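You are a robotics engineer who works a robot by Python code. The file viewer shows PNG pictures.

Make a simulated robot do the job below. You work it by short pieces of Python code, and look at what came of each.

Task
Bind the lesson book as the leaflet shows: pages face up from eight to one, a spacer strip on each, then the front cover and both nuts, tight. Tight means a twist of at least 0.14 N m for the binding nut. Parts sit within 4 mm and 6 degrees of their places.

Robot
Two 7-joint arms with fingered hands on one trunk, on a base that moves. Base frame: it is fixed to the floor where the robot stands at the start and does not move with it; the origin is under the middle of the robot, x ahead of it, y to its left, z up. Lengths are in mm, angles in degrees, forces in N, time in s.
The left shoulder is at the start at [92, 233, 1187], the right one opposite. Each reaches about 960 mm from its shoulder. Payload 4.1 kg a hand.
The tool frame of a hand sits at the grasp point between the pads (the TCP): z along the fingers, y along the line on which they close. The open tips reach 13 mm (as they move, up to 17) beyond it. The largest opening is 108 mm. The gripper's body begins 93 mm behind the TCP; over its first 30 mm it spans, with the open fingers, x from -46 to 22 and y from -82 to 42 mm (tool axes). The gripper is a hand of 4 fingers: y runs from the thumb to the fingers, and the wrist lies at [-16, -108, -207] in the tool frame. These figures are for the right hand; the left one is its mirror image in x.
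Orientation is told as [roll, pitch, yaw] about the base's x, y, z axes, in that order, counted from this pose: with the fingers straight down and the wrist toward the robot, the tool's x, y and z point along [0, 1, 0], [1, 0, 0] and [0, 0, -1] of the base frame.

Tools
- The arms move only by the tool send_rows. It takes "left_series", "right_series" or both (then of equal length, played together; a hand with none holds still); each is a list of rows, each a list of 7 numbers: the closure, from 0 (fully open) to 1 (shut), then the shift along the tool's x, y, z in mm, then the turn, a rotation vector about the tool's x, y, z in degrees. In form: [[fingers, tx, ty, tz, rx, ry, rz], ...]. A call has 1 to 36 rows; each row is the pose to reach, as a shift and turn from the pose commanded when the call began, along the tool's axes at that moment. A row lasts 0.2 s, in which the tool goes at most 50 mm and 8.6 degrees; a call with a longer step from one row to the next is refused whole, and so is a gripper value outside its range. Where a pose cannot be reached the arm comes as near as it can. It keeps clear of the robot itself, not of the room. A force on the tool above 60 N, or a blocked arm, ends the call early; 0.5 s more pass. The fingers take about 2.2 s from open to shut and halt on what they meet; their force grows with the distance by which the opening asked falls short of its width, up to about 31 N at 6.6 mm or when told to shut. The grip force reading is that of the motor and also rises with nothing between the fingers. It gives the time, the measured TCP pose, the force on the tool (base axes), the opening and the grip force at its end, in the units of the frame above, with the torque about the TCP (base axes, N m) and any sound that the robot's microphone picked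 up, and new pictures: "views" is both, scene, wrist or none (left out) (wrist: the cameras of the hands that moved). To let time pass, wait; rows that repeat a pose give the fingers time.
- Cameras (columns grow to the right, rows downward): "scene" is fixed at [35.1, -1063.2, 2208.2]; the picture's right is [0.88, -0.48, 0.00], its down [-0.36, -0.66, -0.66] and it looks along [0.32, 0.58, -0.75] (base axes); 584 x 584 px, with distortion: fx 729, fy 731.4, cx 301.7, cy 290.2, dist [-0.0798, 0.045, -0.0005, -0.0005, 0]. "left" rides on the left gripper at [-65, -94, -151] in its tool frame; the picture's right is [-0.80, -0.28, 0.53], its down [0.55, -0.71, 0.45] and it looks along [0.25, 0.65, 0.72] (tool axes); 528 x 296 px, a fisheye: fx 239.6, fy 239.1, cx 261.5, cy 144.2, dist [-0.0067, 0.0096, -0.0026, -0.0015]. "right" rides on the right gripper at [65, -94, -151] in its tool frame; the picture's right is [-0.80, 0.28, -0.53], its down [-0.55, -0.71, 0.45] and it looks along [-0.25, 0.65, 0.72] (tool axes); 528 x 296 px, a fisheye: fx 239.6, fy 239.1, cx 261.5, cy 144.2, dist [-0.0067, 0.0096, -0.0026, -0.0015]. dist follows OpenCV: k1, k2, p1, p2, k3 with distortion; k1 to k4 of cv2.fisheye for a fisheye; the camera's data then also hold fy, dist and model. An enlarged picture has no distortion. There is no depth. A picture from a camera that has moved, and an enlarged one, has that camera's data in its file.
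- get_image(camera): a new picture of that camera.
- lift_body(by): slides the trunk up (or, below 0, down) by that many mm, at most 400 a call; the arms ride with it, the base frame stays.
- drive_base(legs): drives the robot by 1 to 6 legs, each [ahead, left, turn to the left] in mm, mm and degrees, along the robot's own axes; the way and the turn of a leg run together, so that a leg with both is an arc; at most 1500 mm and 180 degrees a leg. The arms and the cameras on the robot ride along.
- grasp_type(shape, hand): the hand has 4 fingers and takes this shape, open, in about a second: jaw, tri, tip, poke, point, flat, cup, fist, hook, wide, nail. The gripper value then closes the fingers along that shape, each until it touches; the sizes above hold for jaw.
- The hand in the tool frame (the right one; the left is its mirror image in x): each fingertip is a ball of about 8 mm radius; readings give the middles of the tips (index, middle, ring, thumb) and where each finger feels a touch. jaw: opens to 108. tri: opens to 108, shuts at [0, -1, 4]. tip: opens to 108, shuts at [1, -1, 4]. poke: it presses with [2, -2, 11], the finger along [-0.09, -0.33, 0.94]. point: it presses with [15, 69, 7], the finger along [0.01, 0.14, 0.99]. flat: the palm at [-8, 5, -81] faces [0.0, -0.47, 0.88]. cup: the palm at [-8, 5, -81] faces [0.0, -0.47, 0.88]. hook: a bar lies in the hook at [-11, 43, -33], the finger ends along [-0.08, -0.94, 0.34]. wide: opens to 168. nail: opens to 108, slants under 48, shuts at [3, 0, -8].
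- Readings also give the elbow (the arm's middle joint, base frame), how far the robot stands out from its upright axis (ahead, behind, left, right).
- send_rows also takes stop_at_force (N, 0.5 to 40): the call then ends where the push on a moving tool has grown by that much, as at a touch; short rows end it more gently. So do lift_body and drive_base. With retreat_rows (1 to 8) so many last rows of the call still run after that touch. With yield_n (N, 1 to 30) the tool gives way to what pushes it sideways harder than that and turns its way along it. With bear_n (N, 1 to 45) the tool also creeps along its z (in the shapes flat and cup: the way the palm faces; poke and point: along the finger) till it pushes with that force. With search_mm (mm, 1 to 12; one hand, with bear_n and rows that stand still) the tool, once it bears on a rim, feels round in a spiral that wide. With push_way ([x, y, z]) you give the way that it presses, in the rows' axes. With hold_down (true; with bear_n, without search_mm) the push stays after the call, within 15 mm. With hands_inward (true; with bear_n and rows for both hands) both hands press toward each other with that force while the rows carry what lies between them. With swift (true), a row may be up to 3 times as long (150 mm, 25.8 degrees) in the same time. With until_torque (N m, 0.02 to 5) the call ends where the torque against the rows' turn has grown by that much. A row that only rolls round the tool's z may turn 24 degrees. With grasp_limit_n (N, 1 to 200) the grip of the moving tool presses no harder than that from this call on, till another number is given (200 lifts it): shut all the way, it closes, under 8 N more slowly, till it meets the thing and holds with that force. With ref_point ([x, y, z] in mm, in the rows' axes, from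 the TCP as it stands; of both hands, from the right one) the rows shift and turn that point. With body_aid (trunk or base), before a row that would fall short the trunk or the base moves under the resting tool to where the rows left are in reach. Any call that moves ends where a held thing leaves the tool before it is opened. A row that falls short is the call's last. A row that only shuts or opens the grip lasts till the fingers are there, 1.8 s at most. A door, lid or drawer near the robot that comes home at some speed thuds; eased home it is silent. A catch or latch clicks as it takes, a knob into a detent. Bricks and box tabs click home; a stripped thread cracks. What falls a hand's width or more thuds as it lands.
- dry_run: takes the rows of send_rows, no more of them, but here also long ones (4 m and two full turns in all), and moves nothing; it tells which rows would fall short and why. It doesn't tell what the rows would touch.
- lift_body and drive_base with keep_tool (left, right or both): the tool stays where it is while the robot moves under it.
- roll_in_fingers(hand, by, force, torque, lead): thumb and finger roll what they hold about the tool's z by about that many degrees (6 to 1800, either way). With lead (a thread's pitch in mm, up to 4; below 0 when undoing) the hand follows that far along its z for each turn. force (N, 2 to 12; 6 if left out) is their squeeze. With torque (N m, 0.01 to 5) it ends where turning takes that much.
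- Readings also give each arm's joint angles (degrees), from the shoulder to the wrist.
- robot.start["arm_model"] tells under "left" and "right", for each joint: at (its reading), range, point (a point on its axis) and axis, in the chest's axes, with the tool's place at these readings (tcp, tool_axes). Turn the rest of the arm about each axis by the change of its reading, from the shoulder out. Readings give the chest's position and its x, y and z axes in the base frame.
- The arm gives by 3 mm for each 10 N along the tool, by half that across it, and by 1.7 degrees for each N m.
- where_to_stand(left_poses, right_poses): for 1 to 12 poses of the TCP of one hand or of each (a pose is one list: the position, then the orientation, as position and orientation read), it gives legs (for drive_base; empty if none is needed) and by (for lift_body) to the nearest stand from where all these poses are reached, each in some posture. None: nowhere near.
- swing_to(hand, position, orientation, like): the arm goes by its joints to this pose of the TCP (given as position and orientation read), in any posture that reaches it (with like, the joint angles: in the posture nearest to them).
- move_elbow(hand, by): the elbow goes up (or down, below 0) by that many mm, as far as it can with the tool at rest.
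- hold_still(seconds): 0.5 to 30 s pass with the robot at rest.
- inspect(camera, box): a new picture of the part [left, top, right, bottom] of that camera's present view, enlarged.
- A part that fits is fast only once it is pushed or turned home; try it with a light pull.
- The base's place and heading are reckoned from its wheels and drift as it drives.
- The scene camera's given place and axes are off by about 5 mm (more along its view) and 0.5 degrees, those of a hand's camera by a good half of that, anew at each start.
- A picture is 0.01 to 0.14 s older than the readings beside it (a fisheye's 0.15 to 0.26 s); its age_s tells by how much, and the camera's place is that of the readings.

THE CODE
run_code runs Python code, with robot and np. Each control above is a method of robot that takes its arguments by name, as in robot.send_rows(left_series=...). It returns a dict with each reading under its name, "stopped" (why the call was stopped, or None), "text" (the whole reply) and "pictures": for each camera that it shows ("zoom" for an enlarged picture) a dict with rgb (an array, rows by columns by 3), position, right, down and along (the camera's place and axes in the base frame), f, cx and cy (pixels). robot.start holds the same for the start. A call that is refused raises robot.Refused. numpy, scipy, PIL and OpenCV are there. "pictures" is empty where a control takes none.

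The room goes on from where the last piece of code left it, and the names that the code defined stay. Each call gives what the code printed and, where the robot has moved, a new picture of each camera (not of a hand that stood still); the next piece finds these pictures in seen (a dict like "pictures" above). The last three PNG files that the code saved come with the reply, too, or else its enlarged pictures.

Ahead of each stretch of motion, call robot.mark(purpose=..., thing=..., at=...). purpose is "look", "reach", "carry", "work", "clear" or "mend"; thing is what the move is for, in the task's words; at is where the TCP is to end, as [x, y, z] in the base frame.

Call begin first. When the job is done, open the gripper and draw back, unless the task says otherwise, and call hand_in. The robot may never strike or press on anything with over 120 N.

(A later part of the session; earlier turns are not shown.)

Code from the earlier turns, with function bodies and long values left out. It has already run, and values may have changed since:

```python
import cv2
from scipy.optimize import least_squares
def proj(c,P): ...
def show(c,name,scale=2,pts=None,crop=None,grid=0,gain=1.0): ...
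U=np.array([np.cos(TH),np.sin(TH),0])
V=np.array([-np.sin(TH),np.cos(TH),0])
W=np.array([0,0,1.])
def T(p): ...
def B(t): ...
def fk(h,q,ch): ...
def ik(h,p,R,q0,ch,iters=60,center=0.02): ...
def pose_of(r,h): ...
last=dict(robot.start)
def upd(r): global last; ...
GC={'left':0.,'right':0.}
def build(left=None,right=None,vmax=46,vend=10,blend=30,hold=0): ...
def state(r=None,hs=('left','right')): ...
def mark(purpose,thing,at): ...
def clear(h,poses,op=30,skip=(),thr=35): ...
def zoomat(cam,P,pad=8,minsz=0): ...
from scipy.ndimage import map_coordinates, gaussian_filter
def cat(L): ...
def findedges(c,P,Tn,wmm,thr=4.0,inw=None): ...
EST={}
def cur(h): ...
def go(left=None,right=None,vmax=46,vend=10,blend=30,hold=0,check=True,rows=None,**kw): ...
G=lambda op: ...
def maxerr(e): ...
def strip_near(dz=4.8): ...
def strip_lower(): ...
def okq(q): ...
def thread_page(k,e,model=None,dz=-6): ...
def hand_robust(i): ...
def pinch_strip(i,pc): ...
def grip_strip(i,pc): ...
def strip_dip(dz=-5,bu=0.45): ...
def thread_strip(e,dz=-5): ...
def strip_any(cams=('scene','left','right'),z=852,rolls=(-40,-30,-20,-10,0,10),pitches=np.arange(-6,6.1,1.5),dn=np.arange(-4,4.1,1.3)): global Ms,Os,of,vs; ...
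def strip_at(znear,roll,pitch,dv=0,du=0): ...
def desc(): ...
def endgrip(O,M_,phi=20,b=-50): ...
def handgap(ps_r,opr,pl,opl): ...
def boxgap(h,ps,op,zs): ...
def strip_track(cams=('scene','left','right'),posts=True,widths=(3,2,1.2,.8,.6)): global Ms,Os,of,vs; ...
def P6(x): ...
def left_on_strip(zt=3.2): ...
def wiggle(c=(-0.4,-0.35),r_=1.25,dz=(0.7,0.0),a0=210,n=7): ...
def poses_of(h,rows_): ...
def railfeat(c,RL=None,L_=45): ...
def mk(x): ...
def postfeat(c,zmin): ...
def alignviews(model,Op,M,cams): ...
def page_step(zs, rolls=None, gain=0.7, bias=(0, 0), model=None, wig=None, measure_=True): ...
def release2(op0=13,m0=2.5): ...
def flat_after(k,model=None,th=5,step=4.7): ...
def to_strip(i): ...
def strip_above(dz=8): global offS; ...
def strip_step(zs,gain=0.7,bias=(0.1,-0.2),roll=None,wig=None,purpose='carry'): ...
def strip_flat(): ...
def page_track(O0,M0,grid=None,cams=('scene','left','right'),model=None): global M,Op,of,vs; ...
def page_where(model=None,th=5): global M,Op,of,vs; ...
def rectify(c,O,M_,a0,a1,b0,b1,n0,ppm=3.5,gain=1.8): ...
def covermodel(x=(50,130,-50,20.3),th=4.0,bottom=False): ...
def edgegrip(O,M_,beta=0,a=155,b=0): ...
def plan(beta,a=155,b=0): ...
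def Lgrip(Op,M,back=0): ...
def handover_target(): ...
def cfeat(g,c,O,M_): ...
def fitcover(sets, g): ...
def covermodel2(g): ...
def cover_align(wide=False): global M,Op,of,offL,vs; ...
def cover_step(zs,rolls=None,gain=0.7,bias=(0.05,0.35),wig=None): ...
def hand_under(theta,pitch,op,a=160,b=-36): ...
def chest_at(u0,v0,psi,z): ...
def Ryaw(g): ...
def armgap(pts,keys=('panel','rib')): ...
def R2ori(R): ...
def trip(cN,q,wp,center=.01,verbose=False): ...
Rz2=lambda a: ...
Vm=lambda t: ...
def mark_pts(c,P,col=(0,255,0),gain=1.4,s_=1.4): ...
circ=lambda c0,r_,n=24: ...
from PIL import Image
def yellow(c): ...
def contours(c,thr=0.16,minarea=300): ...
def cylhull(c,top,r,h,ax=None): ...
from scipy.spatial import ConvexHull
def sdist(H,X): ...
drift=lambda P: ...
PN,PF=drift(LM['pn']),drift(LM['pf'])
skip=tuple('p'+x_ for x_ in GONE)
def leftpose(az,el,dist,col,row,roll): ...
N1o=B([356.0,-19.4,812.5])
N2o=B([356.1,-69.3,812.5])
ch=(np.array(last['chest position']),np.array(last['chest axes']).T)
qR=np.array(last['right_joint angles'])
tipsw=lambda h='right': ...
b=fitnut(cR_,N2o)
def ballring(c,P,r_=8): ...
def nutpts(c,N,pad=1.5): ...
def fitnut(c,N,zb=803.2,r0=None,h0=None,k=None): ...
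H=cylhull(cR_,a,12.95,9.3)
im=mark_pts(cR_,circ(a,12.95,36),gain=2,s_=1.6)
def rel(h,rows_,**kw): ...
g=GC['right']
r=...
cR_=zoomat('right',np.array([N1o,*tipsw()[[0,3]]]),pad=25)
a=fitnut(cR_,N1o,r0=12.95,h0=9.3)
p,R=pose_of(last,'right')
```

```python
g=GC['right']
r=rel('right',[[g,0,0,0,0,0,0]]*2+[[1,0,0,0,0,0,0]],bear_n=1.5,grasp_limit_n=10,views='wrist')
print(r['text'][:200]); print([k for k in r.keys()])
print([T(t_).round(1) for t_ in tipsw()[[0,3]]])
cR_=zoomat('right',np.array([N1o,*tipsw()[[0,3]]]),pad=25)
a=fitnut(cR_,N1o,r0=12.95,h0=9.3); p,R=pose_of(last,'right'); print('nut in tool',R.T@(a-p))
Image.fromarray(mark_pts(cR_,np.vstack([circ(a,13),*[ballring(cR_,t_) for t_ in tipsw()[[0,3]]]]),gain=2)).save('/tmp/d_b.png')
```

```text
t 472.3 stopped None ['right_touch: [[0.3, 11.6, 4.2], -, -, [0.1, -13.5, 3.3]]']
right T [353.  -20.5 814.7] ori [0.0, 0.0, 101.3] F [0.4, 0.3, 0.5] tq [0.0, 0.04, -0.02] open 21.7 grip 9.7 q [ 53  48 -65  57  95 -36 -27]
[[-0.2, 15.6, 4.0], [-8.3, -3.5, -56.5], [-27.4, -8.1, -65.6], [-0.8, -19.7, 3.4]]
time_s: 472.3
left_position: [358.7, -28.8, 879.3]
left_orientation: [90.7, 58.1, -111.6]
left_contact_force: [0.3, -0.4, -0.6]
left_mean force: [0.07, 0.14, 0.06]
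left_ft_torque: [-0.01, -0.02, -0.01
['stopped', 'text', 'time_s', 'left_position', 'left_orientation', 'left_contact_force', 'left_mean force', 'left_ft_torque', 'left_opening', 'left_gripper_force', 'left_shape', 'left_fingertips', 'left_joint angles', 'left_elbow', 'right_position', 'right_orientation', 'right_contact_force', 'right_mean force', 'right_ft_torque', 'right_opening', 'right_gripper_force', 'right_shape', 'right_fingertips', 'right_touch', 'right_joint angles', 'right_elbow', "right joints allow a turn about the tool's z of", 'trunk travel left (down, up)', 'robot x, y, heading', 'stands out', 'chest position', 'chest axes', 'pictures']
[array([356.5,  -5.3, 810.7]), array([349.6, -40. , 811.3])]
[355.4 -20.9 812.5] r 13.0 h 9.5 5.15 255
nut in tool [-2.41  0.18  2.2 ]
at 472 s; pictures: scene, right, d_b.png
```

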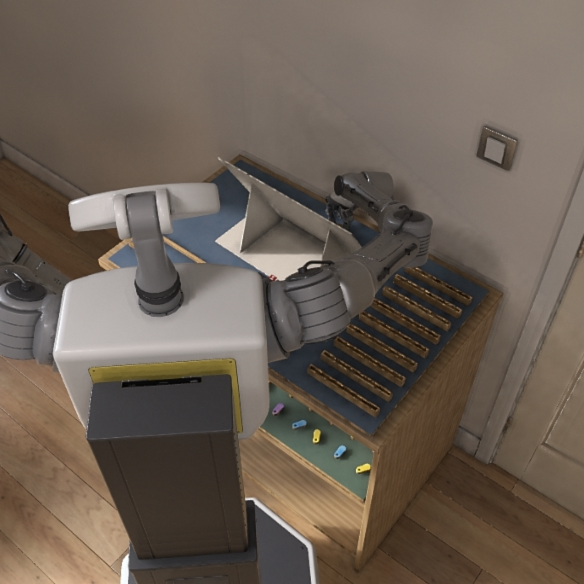

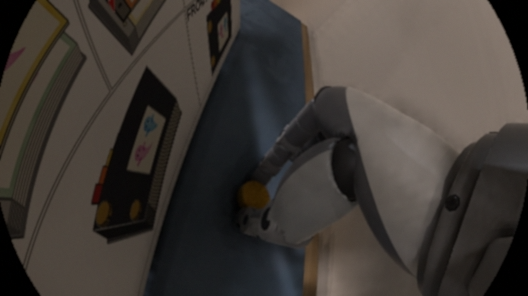

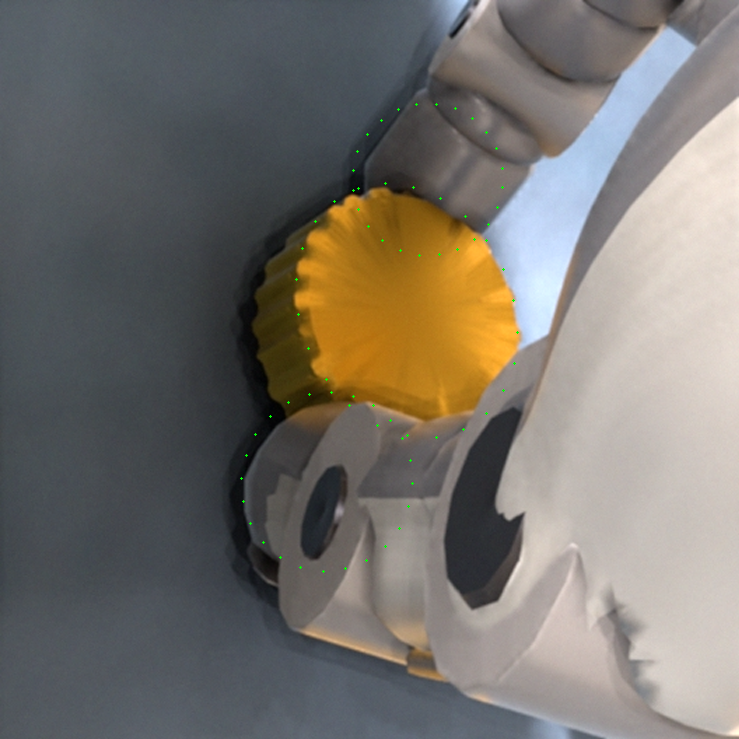

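```python
NUTT=np.array([-1.2,-1.3,2.0])   # nut's top centre in the tool frame (first guess)
def carry(P,g=30):
    p,R=cur('right'); Rg=Ryaw(g)
    return [(1,p+[0,0,50],Ryaw(12)),(1,B([335,-285,880]),Ryaw(15)),(1,B([125,-290,890]),Ryaw(25)),(1,B([20,-140,895]),Rg),(1,P+[0,0,30]-Rg@(NUTT*[1,1,0]),Rg)]
wr=carry(PN)
rows=build(None,wr,46,10,45,2); rr=rows['right_series']
# gentle first rows
print(len(rr),np.round(rr[:4],1))
print(robot.dry_run(**rows)['text'])
pr_=poses_of('right',rr); print(clear('right',pr_,24,skip,70),handgap(pr_,24,cur('left'),22))
ch=(np.array(last['chest position']),np.array(last['chest axes']).T); q=np.array(last['right_joint angles'])
for p_,R_ in pr_:
    q,ep,er,pts=ik('right',p_,R_,q,ch,iters=8,center=.01); print(T(p_).round(),q.round(),round(ep+er,1),T(pts[3]).round(),round(armgap(pts)))
```

```text
24 [[  1.    0.    0.  -17.4   0.    0.   -0.1]
 [  1.   -2.  -13.4 -39.6   0.    0.   -0. ]
 [  1.   -6.8 -46.3 -52.7   0.    0.    0.3]
 [  1.  -13.3 -90.3 -55.3   0.    0.    0.8]]
every row is in reach
right fingertips at the last pose, as now bent (base frame): [[452.0, 59.0, 886.0], [459.0, 38.0, 947.0], [477.0, 32.0, 955.0], [450.0, 23.0, 887.0]]
{'panel': 25, 'rib': 47, 'table': 16, 'posts': 19} [395. 402. 410. 422. 437. 455. 476. 481. 461. 429. 397. 362. 325. 285. 245. 205. 167. 134. 106.  86.  75.  71.  71.  71.]
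[353. -21. 832.] [ 54.  49. -64.  58.  95. -37. -26.] 0.0 [ 119. -355. 1165.] 43
[352. -34. 854.] [ 53.  53. -65.  65.  93. -37. -22.] 0.0 [ 125. -380. 1180.] 63
[350. -67. 867.] [ 51.  59. -64.  72.  93. -37. -20.] 0.0 [ 127. -418. 1192.] 86
[ 347. -112.  870.] [ 48.  65. -63.  78.  93. -35. -20.] 0.0 [ 124. -459. 1202.] 107
[ 344. -156.  873.] [ 44.  70. -62.  82.  95. -34. -21.] 0.0 [ 117. -496. 1214.] 126
[ 341. -200.  875.] [ 40.  75. -60.  86.  99. -33. -24.] 0.0 [ 108. -529. 1226.] 146
[ 337. -244.  878.] [ 36.  79. -58.  88. 103. -32. -29.] 0.0 [  97. -558. 1240.] 170
[ 321. -275.  880.] [ 32.  84. -57.  93. 104. -28. -28.] 0.0 [  86. -584. 1257.] 180
[ 286. -286.  882.] [ 30.  89. -61. 102.  94. -21. -15.] 0.0 [  75. -604. 1280.] 169
[ 242. -287.  884.] [ 24.  92. -62. 112.  67. -15.  13.] 0.0 [  61. -623. 1292.] 150
[ 197. -288.  887.] [ 10.  93. -52. 119.  43. -17.  35.] 0.0 [  42. -647. 1285.] 137
[ 154. -287.  889.] [ -2.  92. -42. 125.  29. -22.  48.] 0.0 [  24. -665. 1274.] 133
[ 118. -272.  890.] [ -6.  88. -39. 130.  22. -29.  53.] 0.0 [  17. -671. 1253.] 125
[  90. -240.  892.] [ -2.  82. -41. 134.  20. -40.  55.] 0.0 [  19. -661. 1215.] 109
[  64. -203.  893.] [  3.  76. -44. 137.  18. -50.  56.] 0.0 [  25. -639. 1171.] 100
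[  39. -167.  894.] [  8.  68. -48. 139.  16. -60.  57.] 0.0 [  30. -607. 1127.] 104
[  17. -129.  894.] [ 13.  60. -52. 139.  14. -69.  59.] 0.0 [  33. -565. 1089.] 117
[ -3. -88. 893.] [ 18.  53. -55. 137.  12. -75.  59.] 0.0 [  35. -518. 1059.] 122
[-19. -51. 891.] [ 23.  47. -58. 134.  12. -79.  60.] 0.0 [  34. -473. 1038.] 121
[-31. -23. 890.] [ 25.  42. -59. 131.  11. -82.  61.] 0.0 [  31. -440. 1027.] 118
[-39.  -4. 889.] [ 27.  40. -60. 129.  11. -83.  61.] 0.0 [  29. -419. 1021.] 117
[-43.   4. 889.] [ 28.  38. -61. 128.  11. -84.  62.] 0.0 [  28. -408. 1019.] 116
[-43.   4. 889.] [ 28.  38. -61. 128.  11. -84.  62.] 0.0 [  29. -408. 1020.] 115
[-43.   4. 889.] [ 28.  38. -61. 128.  11. -84.  62.] 0.0 [  29. -408. 1021.] 115
at 472 s; pictures: scene
```

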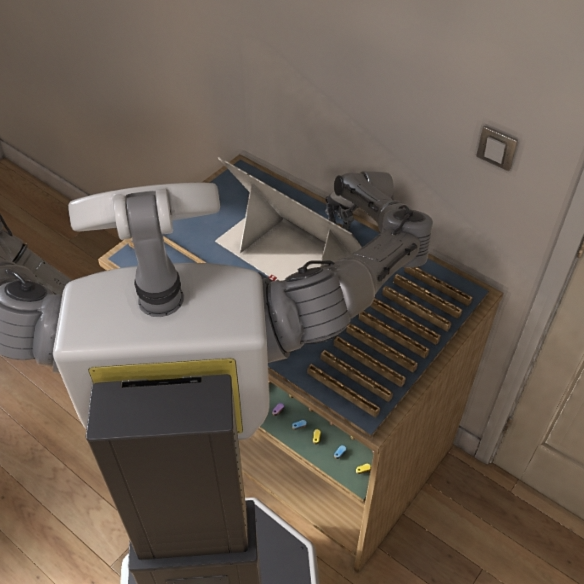

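```python
def carry(P,g=30,dz=27):
    p,R=cur('right'); Rg=Ryaw(g)
    return [(1,p+[0,0,50],Ryaw(12)),(1,B([340,-292,880]),Ryaw(15)),(1,B([100,-298,890]),Ryaw(25)),(1,B([0,-130,895]),Rg),(1,P+[0,0,dz]-Rg@(NUTT*[1,1,0]),Rg)]
rows=build(None,carry(PN),46,10,45,2); rr=rows['right_series']; rr.insert(0,[1,0,0,-6,0,0,0])
pr_=poses_of('right',rr); gp=[clear('right',[x_],24,skip,200).get('panel',200) for x_ in pr_]; print(gp)
assert min(gp)>=28
mark('carry','first binding nut',PN+[0,0,3])
r=go(rows=rows,views='wrist'); print(r['right_fingertips'],r.get('right_touch'),T(r['right_elbow']).round(),r["right joints allow a turn about the tool's z of"])
def nviews(P):
    pts=np.array([P-[0,0,10],P,*tipsw()[[0,3]]])
    return zoomat('left',pts,pad=14),zoomat('right',pts,pad=18)
cL,cR_=nviews(PN)
show(cL['rgb'][::-1,::-1],'/tmp/d_a.png',1.5,gain=1.3); show(cR_,'/tmp/d_b.png',1.5,gain=1.6)
```

```text
[36, 42, 52, 57, 56, 57, 66, 66, 71, 61, 41, 28, 42, 55, 54, 48, 61, 80, 98, 113, 125, 134, 141, 144, 144, 144]
t 478.8 rows 26 stopped None ['right_touch: [[0.0, 12.0, 4.1], -, -, [0.1, -12.9, 3.4]]']
right T [-41.3   3.6 886.3] ori [0.2, -0.3, 84.1] F [-0.3, 0.3, 0.4] tq [0.01, 0.02, 0.01] open 20.6 grip 10.0 q [ 26  37 -58 128  10 -84  58]
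[[-0.3, 16.7, 3.4], [-9.1, -2.8, -63.0], [-27.0, -4.1, -70.8], [-1.6, -19.4, 2.4]] [[0.0, 12.0, 4.1], None, None, [0.1, -12.9, 3.4]] [  14. -415. 1009.] [60.0, -300.0]
at 479 s; pictures: scene, right, d_a.png, d_b.png
```

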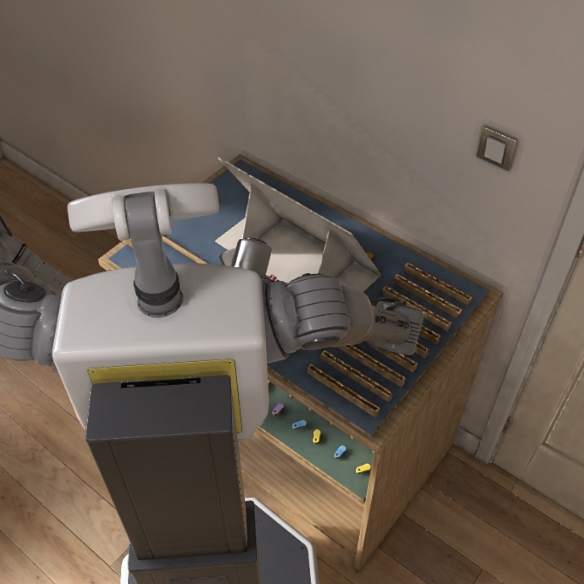

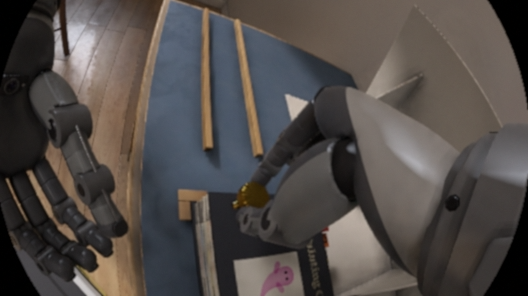

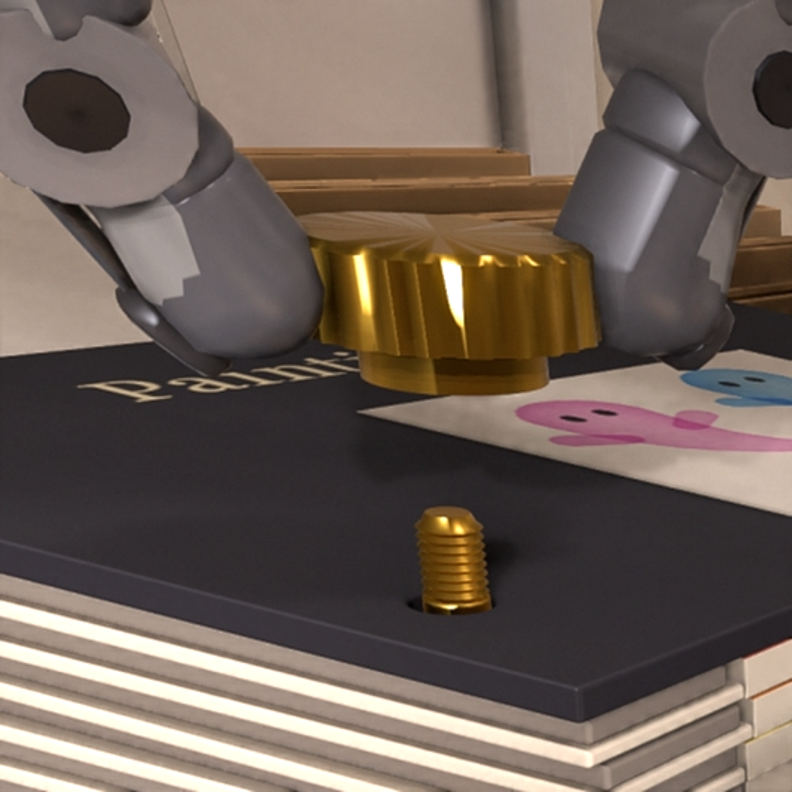

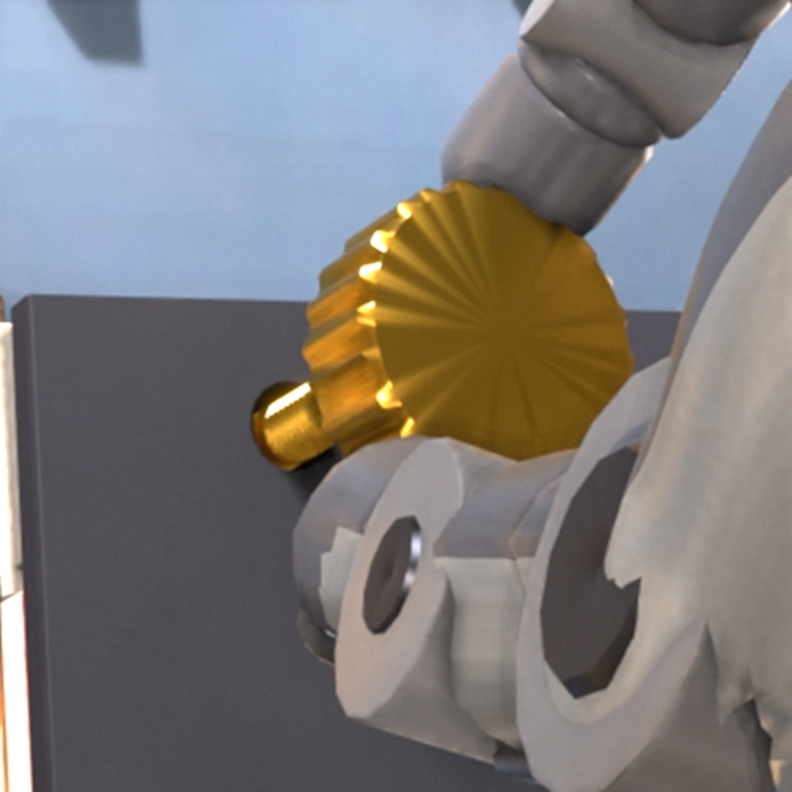

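```python
ND=dict(R=12.7,H=9.0,r=8.0,h=4.0)
def _frame(c,P,ax):
    v=c['position']-P; v=v-ax*(v@ax); v/=np.linalg.norm(v); return v,np.cross(ax,v)   # v toward the camera
def arc(P,v,e,r_,a0,a1,n):
    t=np.radians(np.linspace(a0,a1,n))[:,None]; return P+r_*(np.cos(t)*v+np.sin(t)*e),-np.sin(t)*v+np.cos(t)*e
def seg(p,q,n): return np.linspace(p,q,n),np.tile((q-p)/np.linalg.norm(q-p),(n,1))
def nutfeat(k,c,top,ax,D):
    v,e=_frame(c,top,ax); hb=top-D['H']*ax; bb=hb-D['h']*ax
    if k=='left':
        L=[arc(top,v,e,D['R'],120,240,20),arc(hb,v,e,D['R'],-80,80,26),arc(bb,v,e,D['r'],-80,80,24)]
        for sg in(-1,1): L.append(seg(bb+sg*D['r']*e+.4*ax,bb+sg*D['r']*e+2*ax,6))
    else:
        L=[arc(top,v,e,D['R'],95,265,40),arc(hb,v,e,D['R'],-85,85,40)]
        for sg in(-1,1): L.append(seg(hb+sg*D['R']*e+ax,top+sg*D['R']*e-ax,6))
    return cat(L)
def post1(k,c,P):
    v,e=_frame(c,P,W); base=P*[1,1,0]+[0,0,P[2]-8.9]
    if k=='left':
        L=[arc(P+[0,0,.75],v,e,1.9,140,220,5),arc(base,v,e,3.7,-70,70,12)]
        for sg in(-1,1): L.append(seg(base+sg*2.85*e+1.5*W,P+sg*2.85*e-1.2*W,10))
    else:
        L=[arc(base,v,e,3.7,-80,80,14)]
        for sg in(-1,1): L.append(seg(base+sg*2.85*e+2.5*W,base+sg*2.85*e+6*W,6))
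    return cat(L)
def fingocc(k,c,P):
    t_=tipsw(); p,R=pose_of(last,'right'); m=np.zeros(len(P),bool); y=R[:,1]; z=R[:,2]
    if k=='right':
        sp=[(t_[3]+s_*(-.45*y-.9*z),r_) for s_,r_ in((0,8),(6,8.5),(12,8.5),(18,9.5),(26,11),(34,12.5),(45,15))]
    else: sp=[]
    for C,r_ in sp:
        H=proj(c,ballring(c,C,r_)); H=H[ConvexHull(H).vertices]; m|=sdist(H,proj(c,P))<0
    return m
p,R=pose_of(last,'right'); top0=p+R@np.array([-0.3,-0.5,-0.5])
def ov(k,c,PP,s_=1.5,gain=1.4):
    im=mark_pts(c,PP,gain=gain,s_=s_); return np.ascontiguousarray(im[::-1,::-1]) if k=='left' else im
for k,c,n in(('left',cL,'a'),('right',cR_,'b')):
    P=np.vstack([nutfeat(k,c,top0,W,ND)[0],post1(k,c,PN)[0]]); P=P[~fingocc(k,c,P)]
    Image.fromarray(ov(k,c,P)).save(f'/tmp/d_{n}.png')
```

```text
at 479 s; pictures: d_a.png, d_b.png
```

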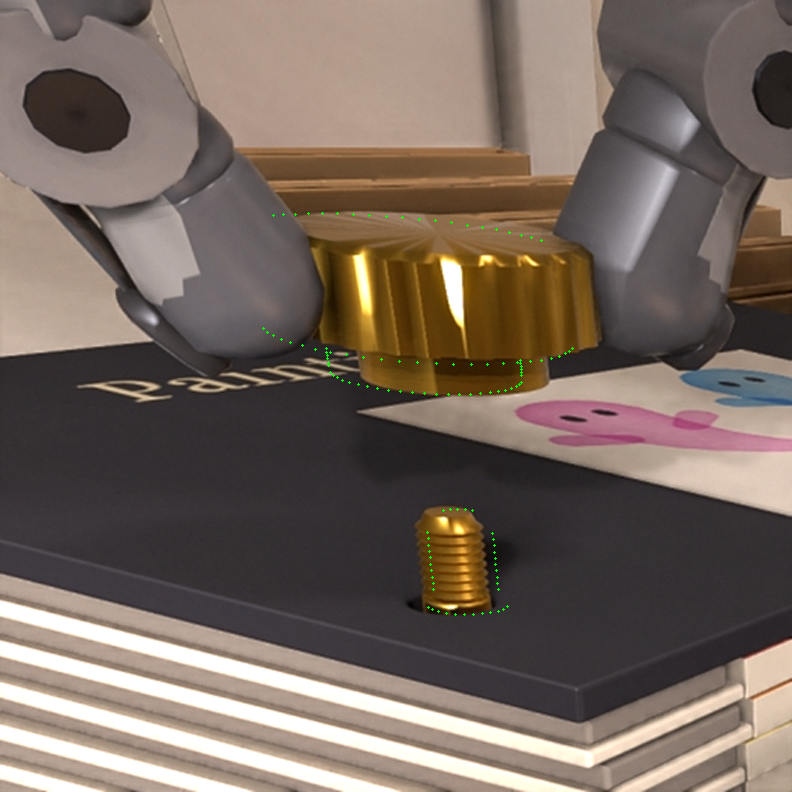

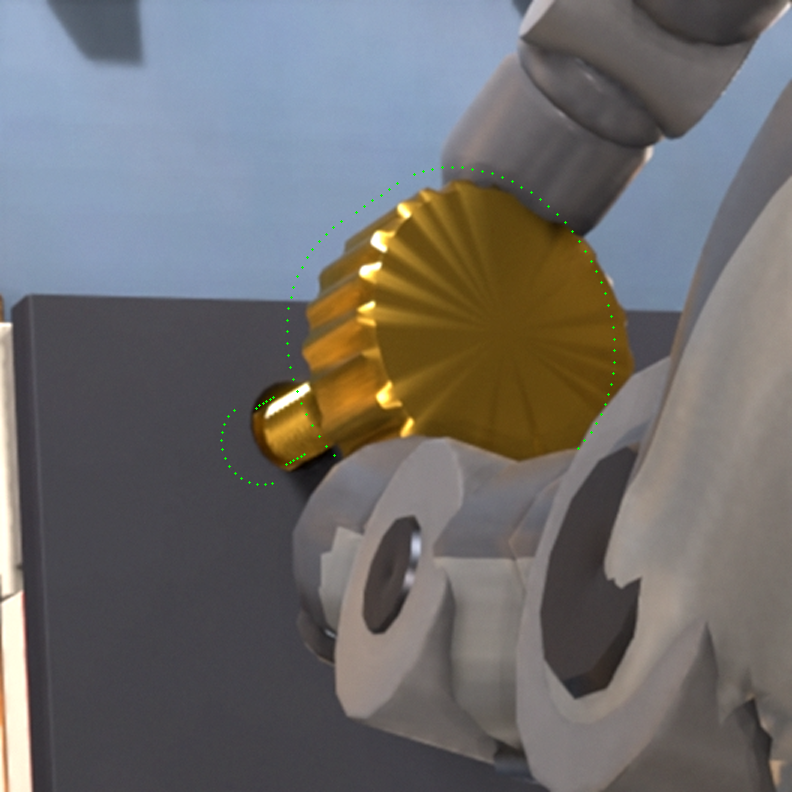

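```python
def imshift(c,P,Tn,wmm=4.5,step=.25):
    findedges(c,P,Tn,1); v=P.mean(0)-c['position']; v/=np.linalg.norm(v); e1=np.cross(v,W); e1/=np.linalg.norm(e1); e2=np.cross(v,e1)
    uv=proj(c,P); t=proj(c,P+Tn*.3)-uv; t/=np.linalg.norm(t,axis=1)[:,None]; nr=np.c_[-t[:,1],t[:,0]]; J1=proj(c,P+e1)-uv; J2=proj(c,P+e2)-uv; best=(-1,0)
    smp=lambda X:np.stack([map_coordinates(c['sm'][...,j],[X[:,1],X[:,0]],order=1,mode='nearest') for j in range(3)],-1)
    for a in np.arange(-wmm,wmm+.01,step):
        for b in np.arange(-wmm,wmm+.01,step):
            X=uv+a*J1+b*J2; sc=np.minimum(np.linalg.norm(smp(X+nr*1.5)-smp(X-nr*1.5),axis=1),35).mean()*np.exp(-(a*a+b*b)/400)
            if sc>best[0]: best=(sc,a*e1+b*e2)
    return best[1]
def nutfit(vs,P,top0,D=None,free=False,ax0=W,pics=True,offs=None):
    D=dict(D or ND); sh={}; shp={}
    def feats(k,c,top,ax,D_):
        return nutfeat(k,c,top,ax,D_)
    msk={}
    for k,c in vs:
        A,Ta=nutfeat(k,c,top0,ax0,D); msk[k]=~fingocc(k,c,A); sh[k]=imshift(c,A[msk[k]],Ta[msk[k]])
        A,Ta=post1(k,c,P); shp[k]=offs[k] if offs and k in offs else imshift(c,A,Ta)
    def un(x):
        ax=ax0+x[3]*U+x[4]*V; ax=ax/np.linalg.norm(ax); D_=dict(R=D['R']+x[5],H=D['H']+x[6],r=D['r']+x[7],h=D['h']+x[8]); return top0+x[:3],ax,D_
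    x=np.r_[np.zeros(9),np.concatenate([shp[k] for k,c in vs])]
    for it,w in enumerate((1.0,.8,.5,.4)):
        top,ax,D_=un(x); data=[]
        for i,(k,c) in enumerate(vs):
            of=x[9+3*i:12+3*i]; A,Ta=nutfeat(k,c,top,ax,D_); ok,e,nr,ppm=findedges(c,A+(sh[k] if it==0 else of),Ta,w); ok&=msk[k]
            A2,T2=post1(k,c,P); ok2,e2,nr2,ppm2=findedges(c,A2+of,T2,w)
            if offs and k in offs: ok2[:]=False
            data.append((k,c,ok,e,nr,ppm,A2,ok2,e2,nr2,ppm2))
        def res(x,parts=False):
            top,ax,D_=un(x); o=[]
            for i,(k,c,ok,e,nr,ppm,A2,ok2,e2,nr2,ppm2) in enumerate(data):
                of=x[9+3*i:12+3*i]; A=nutfeat(k,c,top,ax,D_)[0]
                o+=[(((proj(c,A+of)-e)*nr).sum(1)/ppm)[ok],(((proj(c,A2+of)-e2)*nr2).sum(1)/ppm2)[ok2]]
            if parts: return o
            o=np.concatenate(o)/(.5 if it==0 else .2)
            pr=np.concatenate([(x[9+3*i:12+3*i]-offs[k])/.05 if offs and k in offs else x[9+3*i:12+3*i]/2.5 for i,(k,c) in enumerate(vs)])
            return np.r_[np.sign(o)*np.sqrt(np.log1p(o*o)),x[:3]/6,x[3:5]/.15,x[5:9]/(.7 if free else .01),pr]
        x=least_squares(res,x,max_nfev=25).x
    top,ax,D_=un(x); bot=top-(D_['H']+D_['h'])*ax
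    print('good',['%d/%d'%((np.abs(o)<.25).sum(),len(o)) for o in res(x,True)],{k:round(v_,2) for k,v_ in D_.items()},'tilt u,v deg',np.degrees([ax@U,ax@V]).round(1),'offs',x[9:].round(1))
    print('nut bottom - post: du %.2f dv %.2f z %.2f'%((bot-P)@U,(bot-P)@V,bot[2]))
    if pics:
        for i,((k,c),n) in enumerate(zip(vs,'ab')):
            A=np.vstack([nutfeat(k,c,top,ax,D_)[0][msk[k]],post1(k,c,P)[0]])+x[9+3*i:12+3*i]; Image.fromarray(ov(k,c,A)).save(f'/tmp/d_{n}.png')
    return top,ax,D_,bot,{k:x[9+3*i:12+3*i] for i,(k,c) in enumerate(vs)}
top,ax,D_,bot,ofs=nutfit([('left',cL),('right',cR_)],PN,top0,free=True)
```

```text
good ['73/76', '35/37', '38/47', '19/19'] {'R': np.float64(12.94), 'H': np.float64(8.67), 'r': np.float64(7.97), 'h': np.float64(4.73)} tilt u,v deg [0.9 1.3] offs [-1.2  1.4  0.7  2.9  2.9 -0.9]
nut bottom - post: du -0.43 dv -2.37 z 873.31
at 479 s; pictures: d_a.png, d_b.png
```

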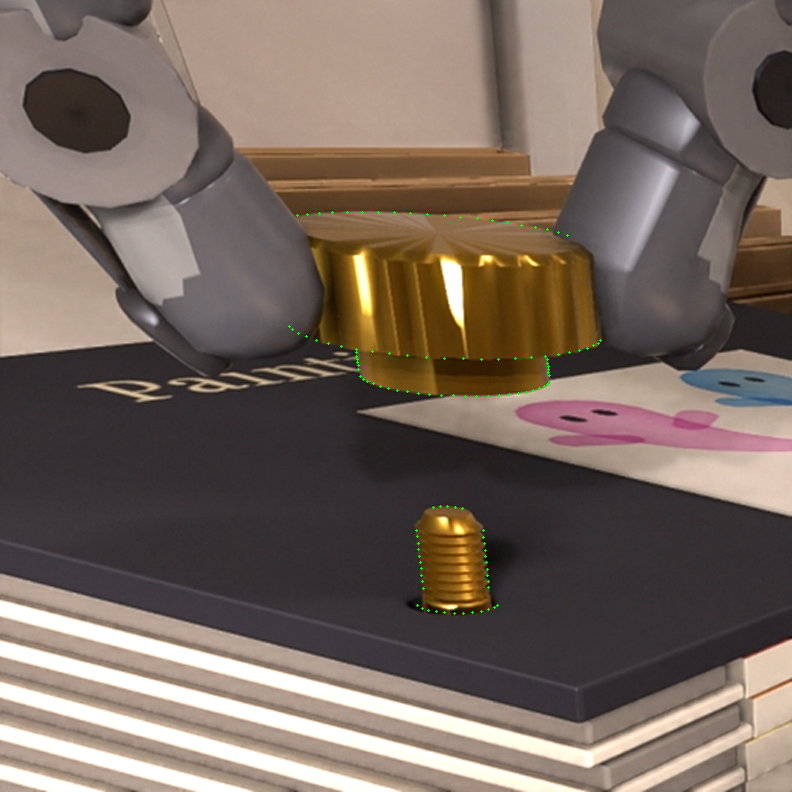

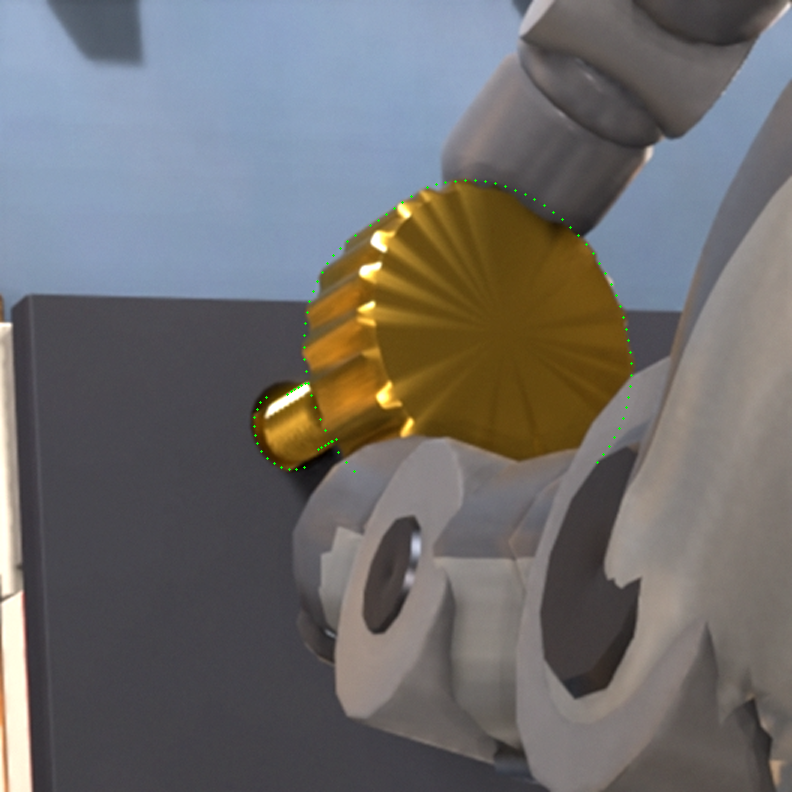

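```python
ND=dict(R=12.95,H=8.7,r=8.0,h=4.75)
def shiftw(h,dw,fr,g=None,hold=2,**kw):
    R=pose_of(last,h)[1]; g=GC[h] if g is None else g; rows_=[]
    for fl,fz in fr: rows_.append([g,*(R.T@np.array([dw[0]*fl,dw[1]*fl,dw[2]*fz])),0,0,0])
    return rel(h,rows_+[rows_[-1]]*hold,**kw)
dw=.8*U+2.0*V-10.3*W; p0=pose_of(last,'right')[0]
r=shiftw('right',dw,[(.8,.6),(1,1)],views='wrist'); dm=pose_of(last,'right')[0]-p0; print('moved',dm@U,dm@V,dm[2])
cL,cR_=nviews(PN)
top,ax,D_,bot,of2=nutfit([('left',cL),('right',cR_)],PN,top+dm,offs={'left':ofs['left'],'right':ofs['right']})
```

```text
t 480.1 stopped None ['right_touch: [[0.3, 11.9, 4.8], -, -, [-0.4, -13.0, 2.8]]']
right T [-41.1   4.7 875.8] ori [0.2, -0.3, 84.2] F [-0.2, 0.1, -0.5] tq [0.01, 0.03, 0.01] open 20.6 grip 10.2 q [ 25  37 -59 127   9 -82  58]
[[-0.3, 16.7, 3.4], [-9.1, -2.8, -63.0], [-27.0, -4.1, -70.8], [-1.6, -19.4, 2.4]]
moved 0.16441841490520515 1.1282582084080175 -10.5
good ['73/76', '0/0', '16/19', '0/0'] {'R': np.float64(12.95), 'H': np.float64(8.7), 'r': np.float64(8.0), 'h': np.float64(4.75)} tilt u,v deg [1.4 1.3] offs [-1.2  1.4  0.7  2.9  2.9 -0.9]
nut bottom - post: du -0.91 dv -0.55 z 862.83
at 480 s; pictures: scene, right, d_a.png, d_b.png
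```

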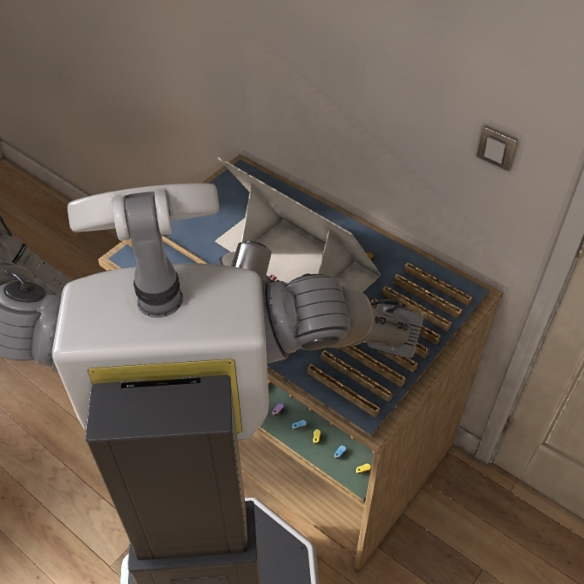

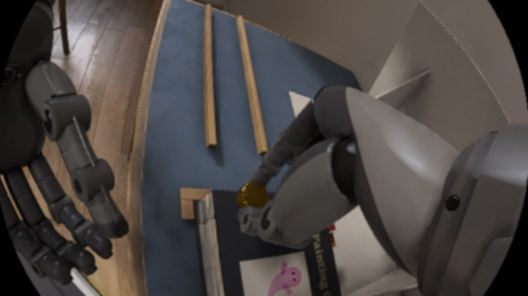

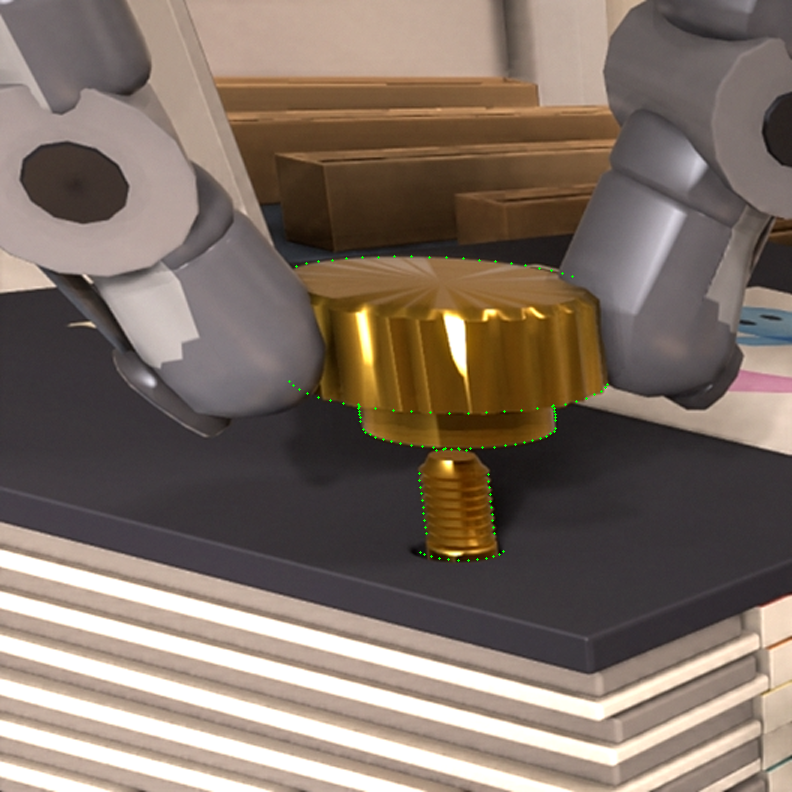

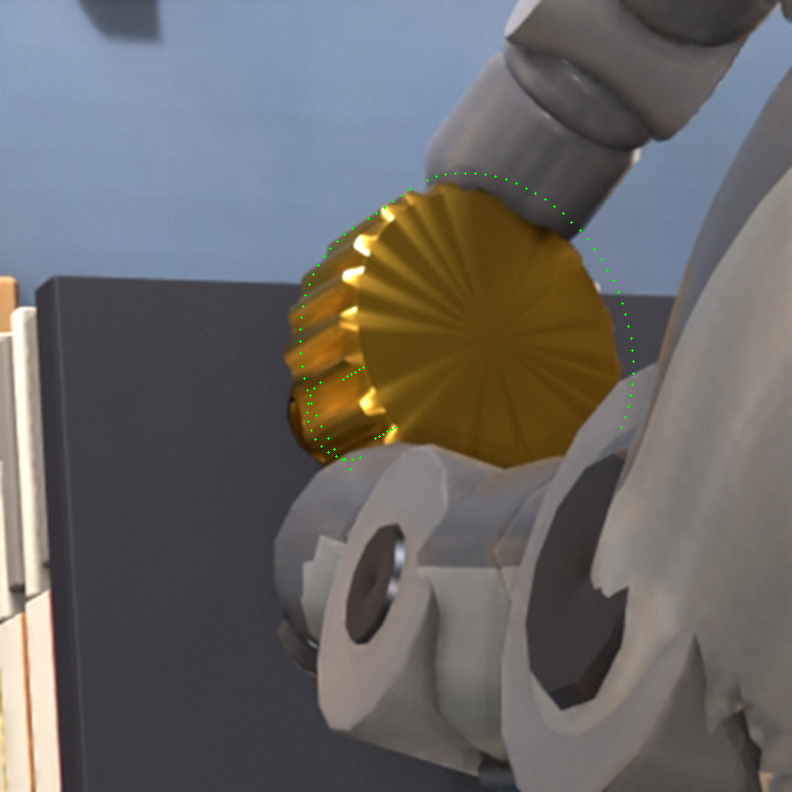

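```python
dw=.4*U+1.0*V-.8*W; p0=pose_of(last,'right')[0]
r=shiftw('right',dw,[(1,1)],hold=6,bear_n=3,views='wrist'); dm=pose_of(last,'right')[0]-p0; print('moved',dm@U,dm@V,dm[2],r.get('right_mean force'))
cL,cR_=nviews(PN)
def leftfit(cL,P,top0,ax0=W):
    return nutfit([('left',cL)],P,top0,ax0=ax0,offs={'left':ofs['left']})
top,ax,D_,bot,_=leftfit(cL,PN,top+dm)
show(cR_,'/tmp/d_b.png',1.5,gain=1.6)
```

```text
t 482.0 stopped None ['right_touch: [[0.1, 11.8, 4.3], -, -, [-0.4, -13.0, 3.1]]']
right T [-41.8   4.9 869.2] ori [0.2, -0.3, 84.1] F [-0.1, -1.0, 0.2] tq [0.01, -0.01, 0.0] open 20.3 grip 10.0 q [ 24  36 -59 126   8 -81  58]
[[-0.3, 16.7, 3.4], [-9.1, -2.8, -63.0], [-27.0, -4.1, -70.8], [-1.6, -19.4, 2.4]]
moved -0.6816651732583655 0.18796965597305043 -6.599999999999909 [0.0, -0.21, -0.26]
good ['70/74', '0/0'] {'R': np.float64(12.95), 'H': np.float64(8.7), 'r': np.float64(8.0), 'h': np.float64(4.75)} tilt u,v deg [-0.6  0.6] offs [-1.2  1.4  0.7]
nut bottom - post: du 1.27 dv -1.11 z 854.23
at 482 s; pictures: scene, right, d_a.png, d_b.png
```

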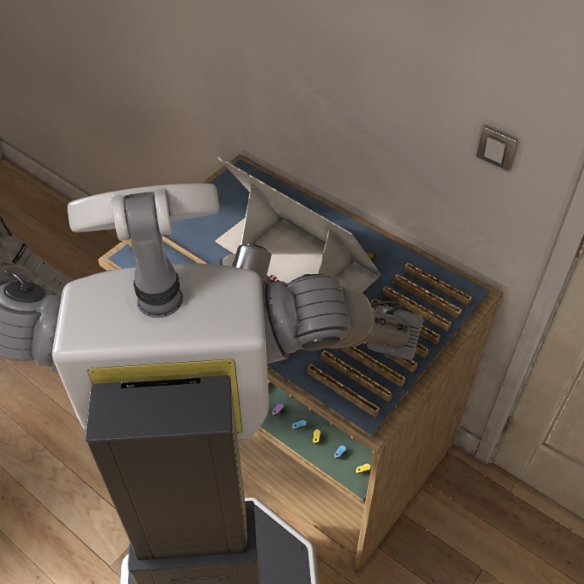

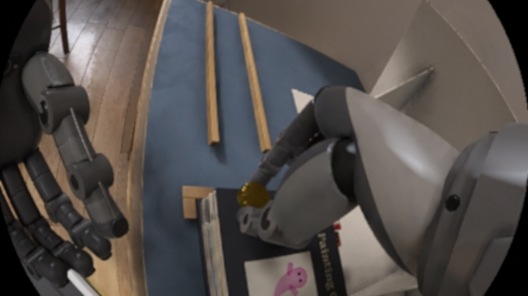

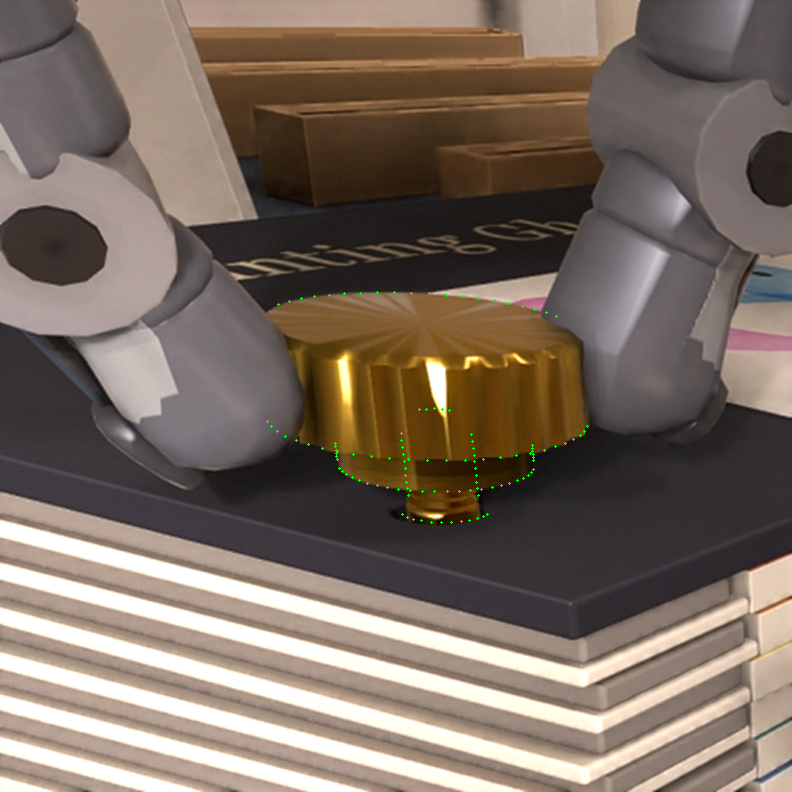

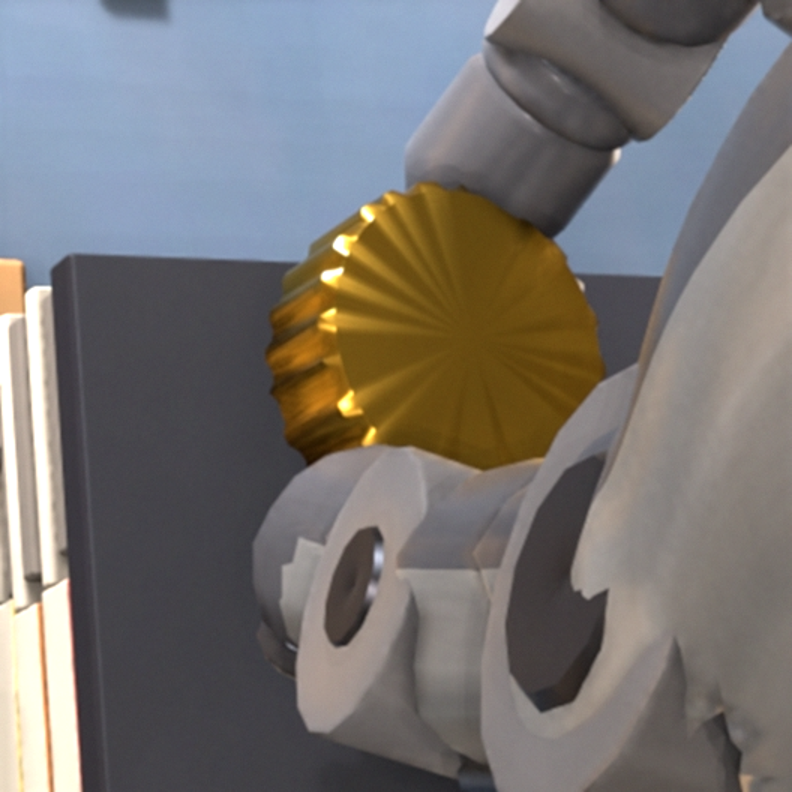

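```python
p0=pose_of(last,'right')[0]
r=rel('right',[[1,0,0,0,0,0,0]]*4,bear_n=3,views='wrist'); dm=pose_of(last,'right')[0]-p0; print('moved',dm@U,dm@V,dm[2],r.get('right_mean force'))
cL,cR_=nviews(PN)
def zfit(cL,P,z0):
    # nut centred on the post: only its height (and the lateral slip) is free
    t_,a_,D_,b_,_=nutfit([('left',cL)],P,np.r_[P[:2],z0+ND['H']+ND['h']],offs={'left':ofs['left']})
    o=cL['position']-ofs['left']; v=b_-o; s_=((P-o)[:2]@v[:2])/(v[:2]@v[:2]); b2=o+v*s_; print('  on the post axis: bottom z %.2f, gap to cover %.2f, side %.2f'%(b2[2],b2[2]-850.1,np.cross(np.r_[v[:2],0]/np.linalg.norm(v[:2]),b2-P)[2])); return b2[2]
zb=zfit(cL,PN,854.5+dm[2])
```

```text
t 483.3 stopped None ['right_touch: [[0.8, 11.6, 4.1], -, -, [0.3, -14.3, 2.6]]']
right T [-41.5   5.2 868.8] ori [0.2, -0.3, 84.1] F [1.3, 0.8, 2.2] tq [0.01, -0.01, -0.04] open 21.1 grip 10.4 q [ 24  36 -59 126   8 -81  58]
[[0.9, 16.0, 3.2], [-9.1, -2.8, -63.0], [-27.0, -4.1, -70.8], [-1.7, -19.5, 2.2]]
moved 0.3431436834789934 0.28679681394405815 -0.40000000000009095 [0.69, 0.16, 2.32]
good ['70/71', '0/0'] {'R': np.float64(12.95), 'H': np.float64(8.7), 'r': np.float64(8.0), 'h': np.float64(4.75)} tilt u,v deg [-0.6  0.6] offs [-1.2  1.4  0.7]
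nut bottom - post: du 0.94 dv -0.75 z 854.40
  on the post axis: bottom z 854.79, gap to cover 4.69, side 0.15
at 483 s; pictures: scene, d_a.png
```

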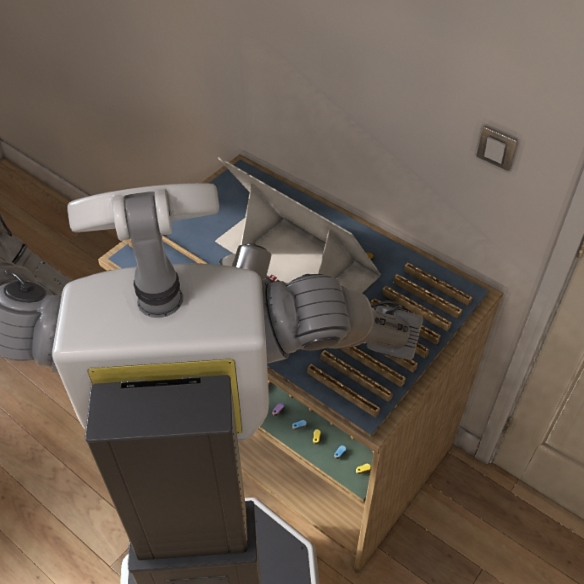

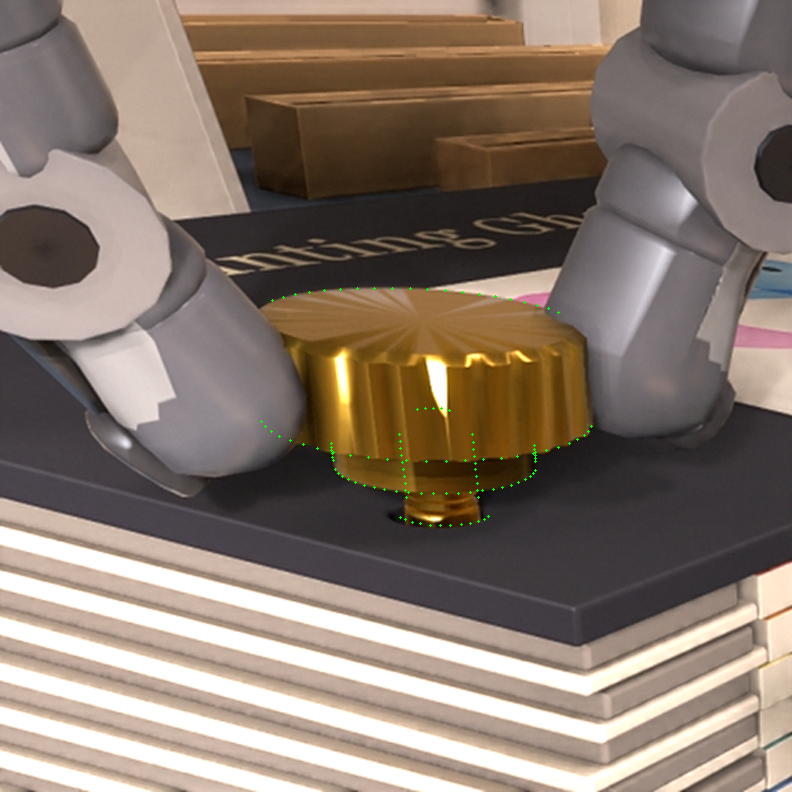

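```python
def roll(by,lead,torque=0.2,force=8):
    p0=pose_of(last,'right')[0]; t0=last['time_s']
    r=upd(robot.roll_in_fingers(hand='right',by=by,force=force,torque=torque,lead=lead)); EST.pop('right',None)
    print([ln for ln in r['text'].split('\n') if not ln.startswith(('left','right_','chest','stands','robot x','trunk'))]); state(r,['right']); print(r['right_fingertips'],'dz',pose_of(r,'right')[0][2]-p0[2],'dt',r['time_s']-t0); return r
mark('work','first binding nut',PN+[0,0,5])
r=roll(540,1.0)
cL,cR_=nviews(PN); zb=zfit(cL,PN,zb-1.5); show(cR_,'/tmp/d_b.png',1.5,gain=1.6)
```

```text
['time_s: 595.3', 'fingers rolled: 469.0', 'strokes: 5']
right T [-42.    4.9 862.3] ori [-1.1, 1.2, 133.2] F [-0.1, 0.1, -0.6] tq [0.02, 0.0, 0.01] open 105.9 grip 0.1 q [ 26  41 -49 123  46 -66   0]
[[-0.6, 60.0, 3.8], [-10.0, -4.2, -51.2], [-26.8, -7.9, -60.0], [-6.7, -61.6, 2.7]] dz -6.5 dt 111.99999999999994
good ['74/80', '0/0'] {'R': np.float64(12.95), 'H': np.float64(8.7), 'r': np.float64(8.0), 'h': np.float64(4.75)} tilt u,v deg [-0.7  0.6] offs [-1.2  1.4  0.7]
nut bottom - post: du 1.53 dv -1.65 z 852.75
  on the post axis: bottom z 853.49, gap to cover 3.39, side -0.04
at 595 s; pictures: scene, right, d_a.png, d_b.png
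```

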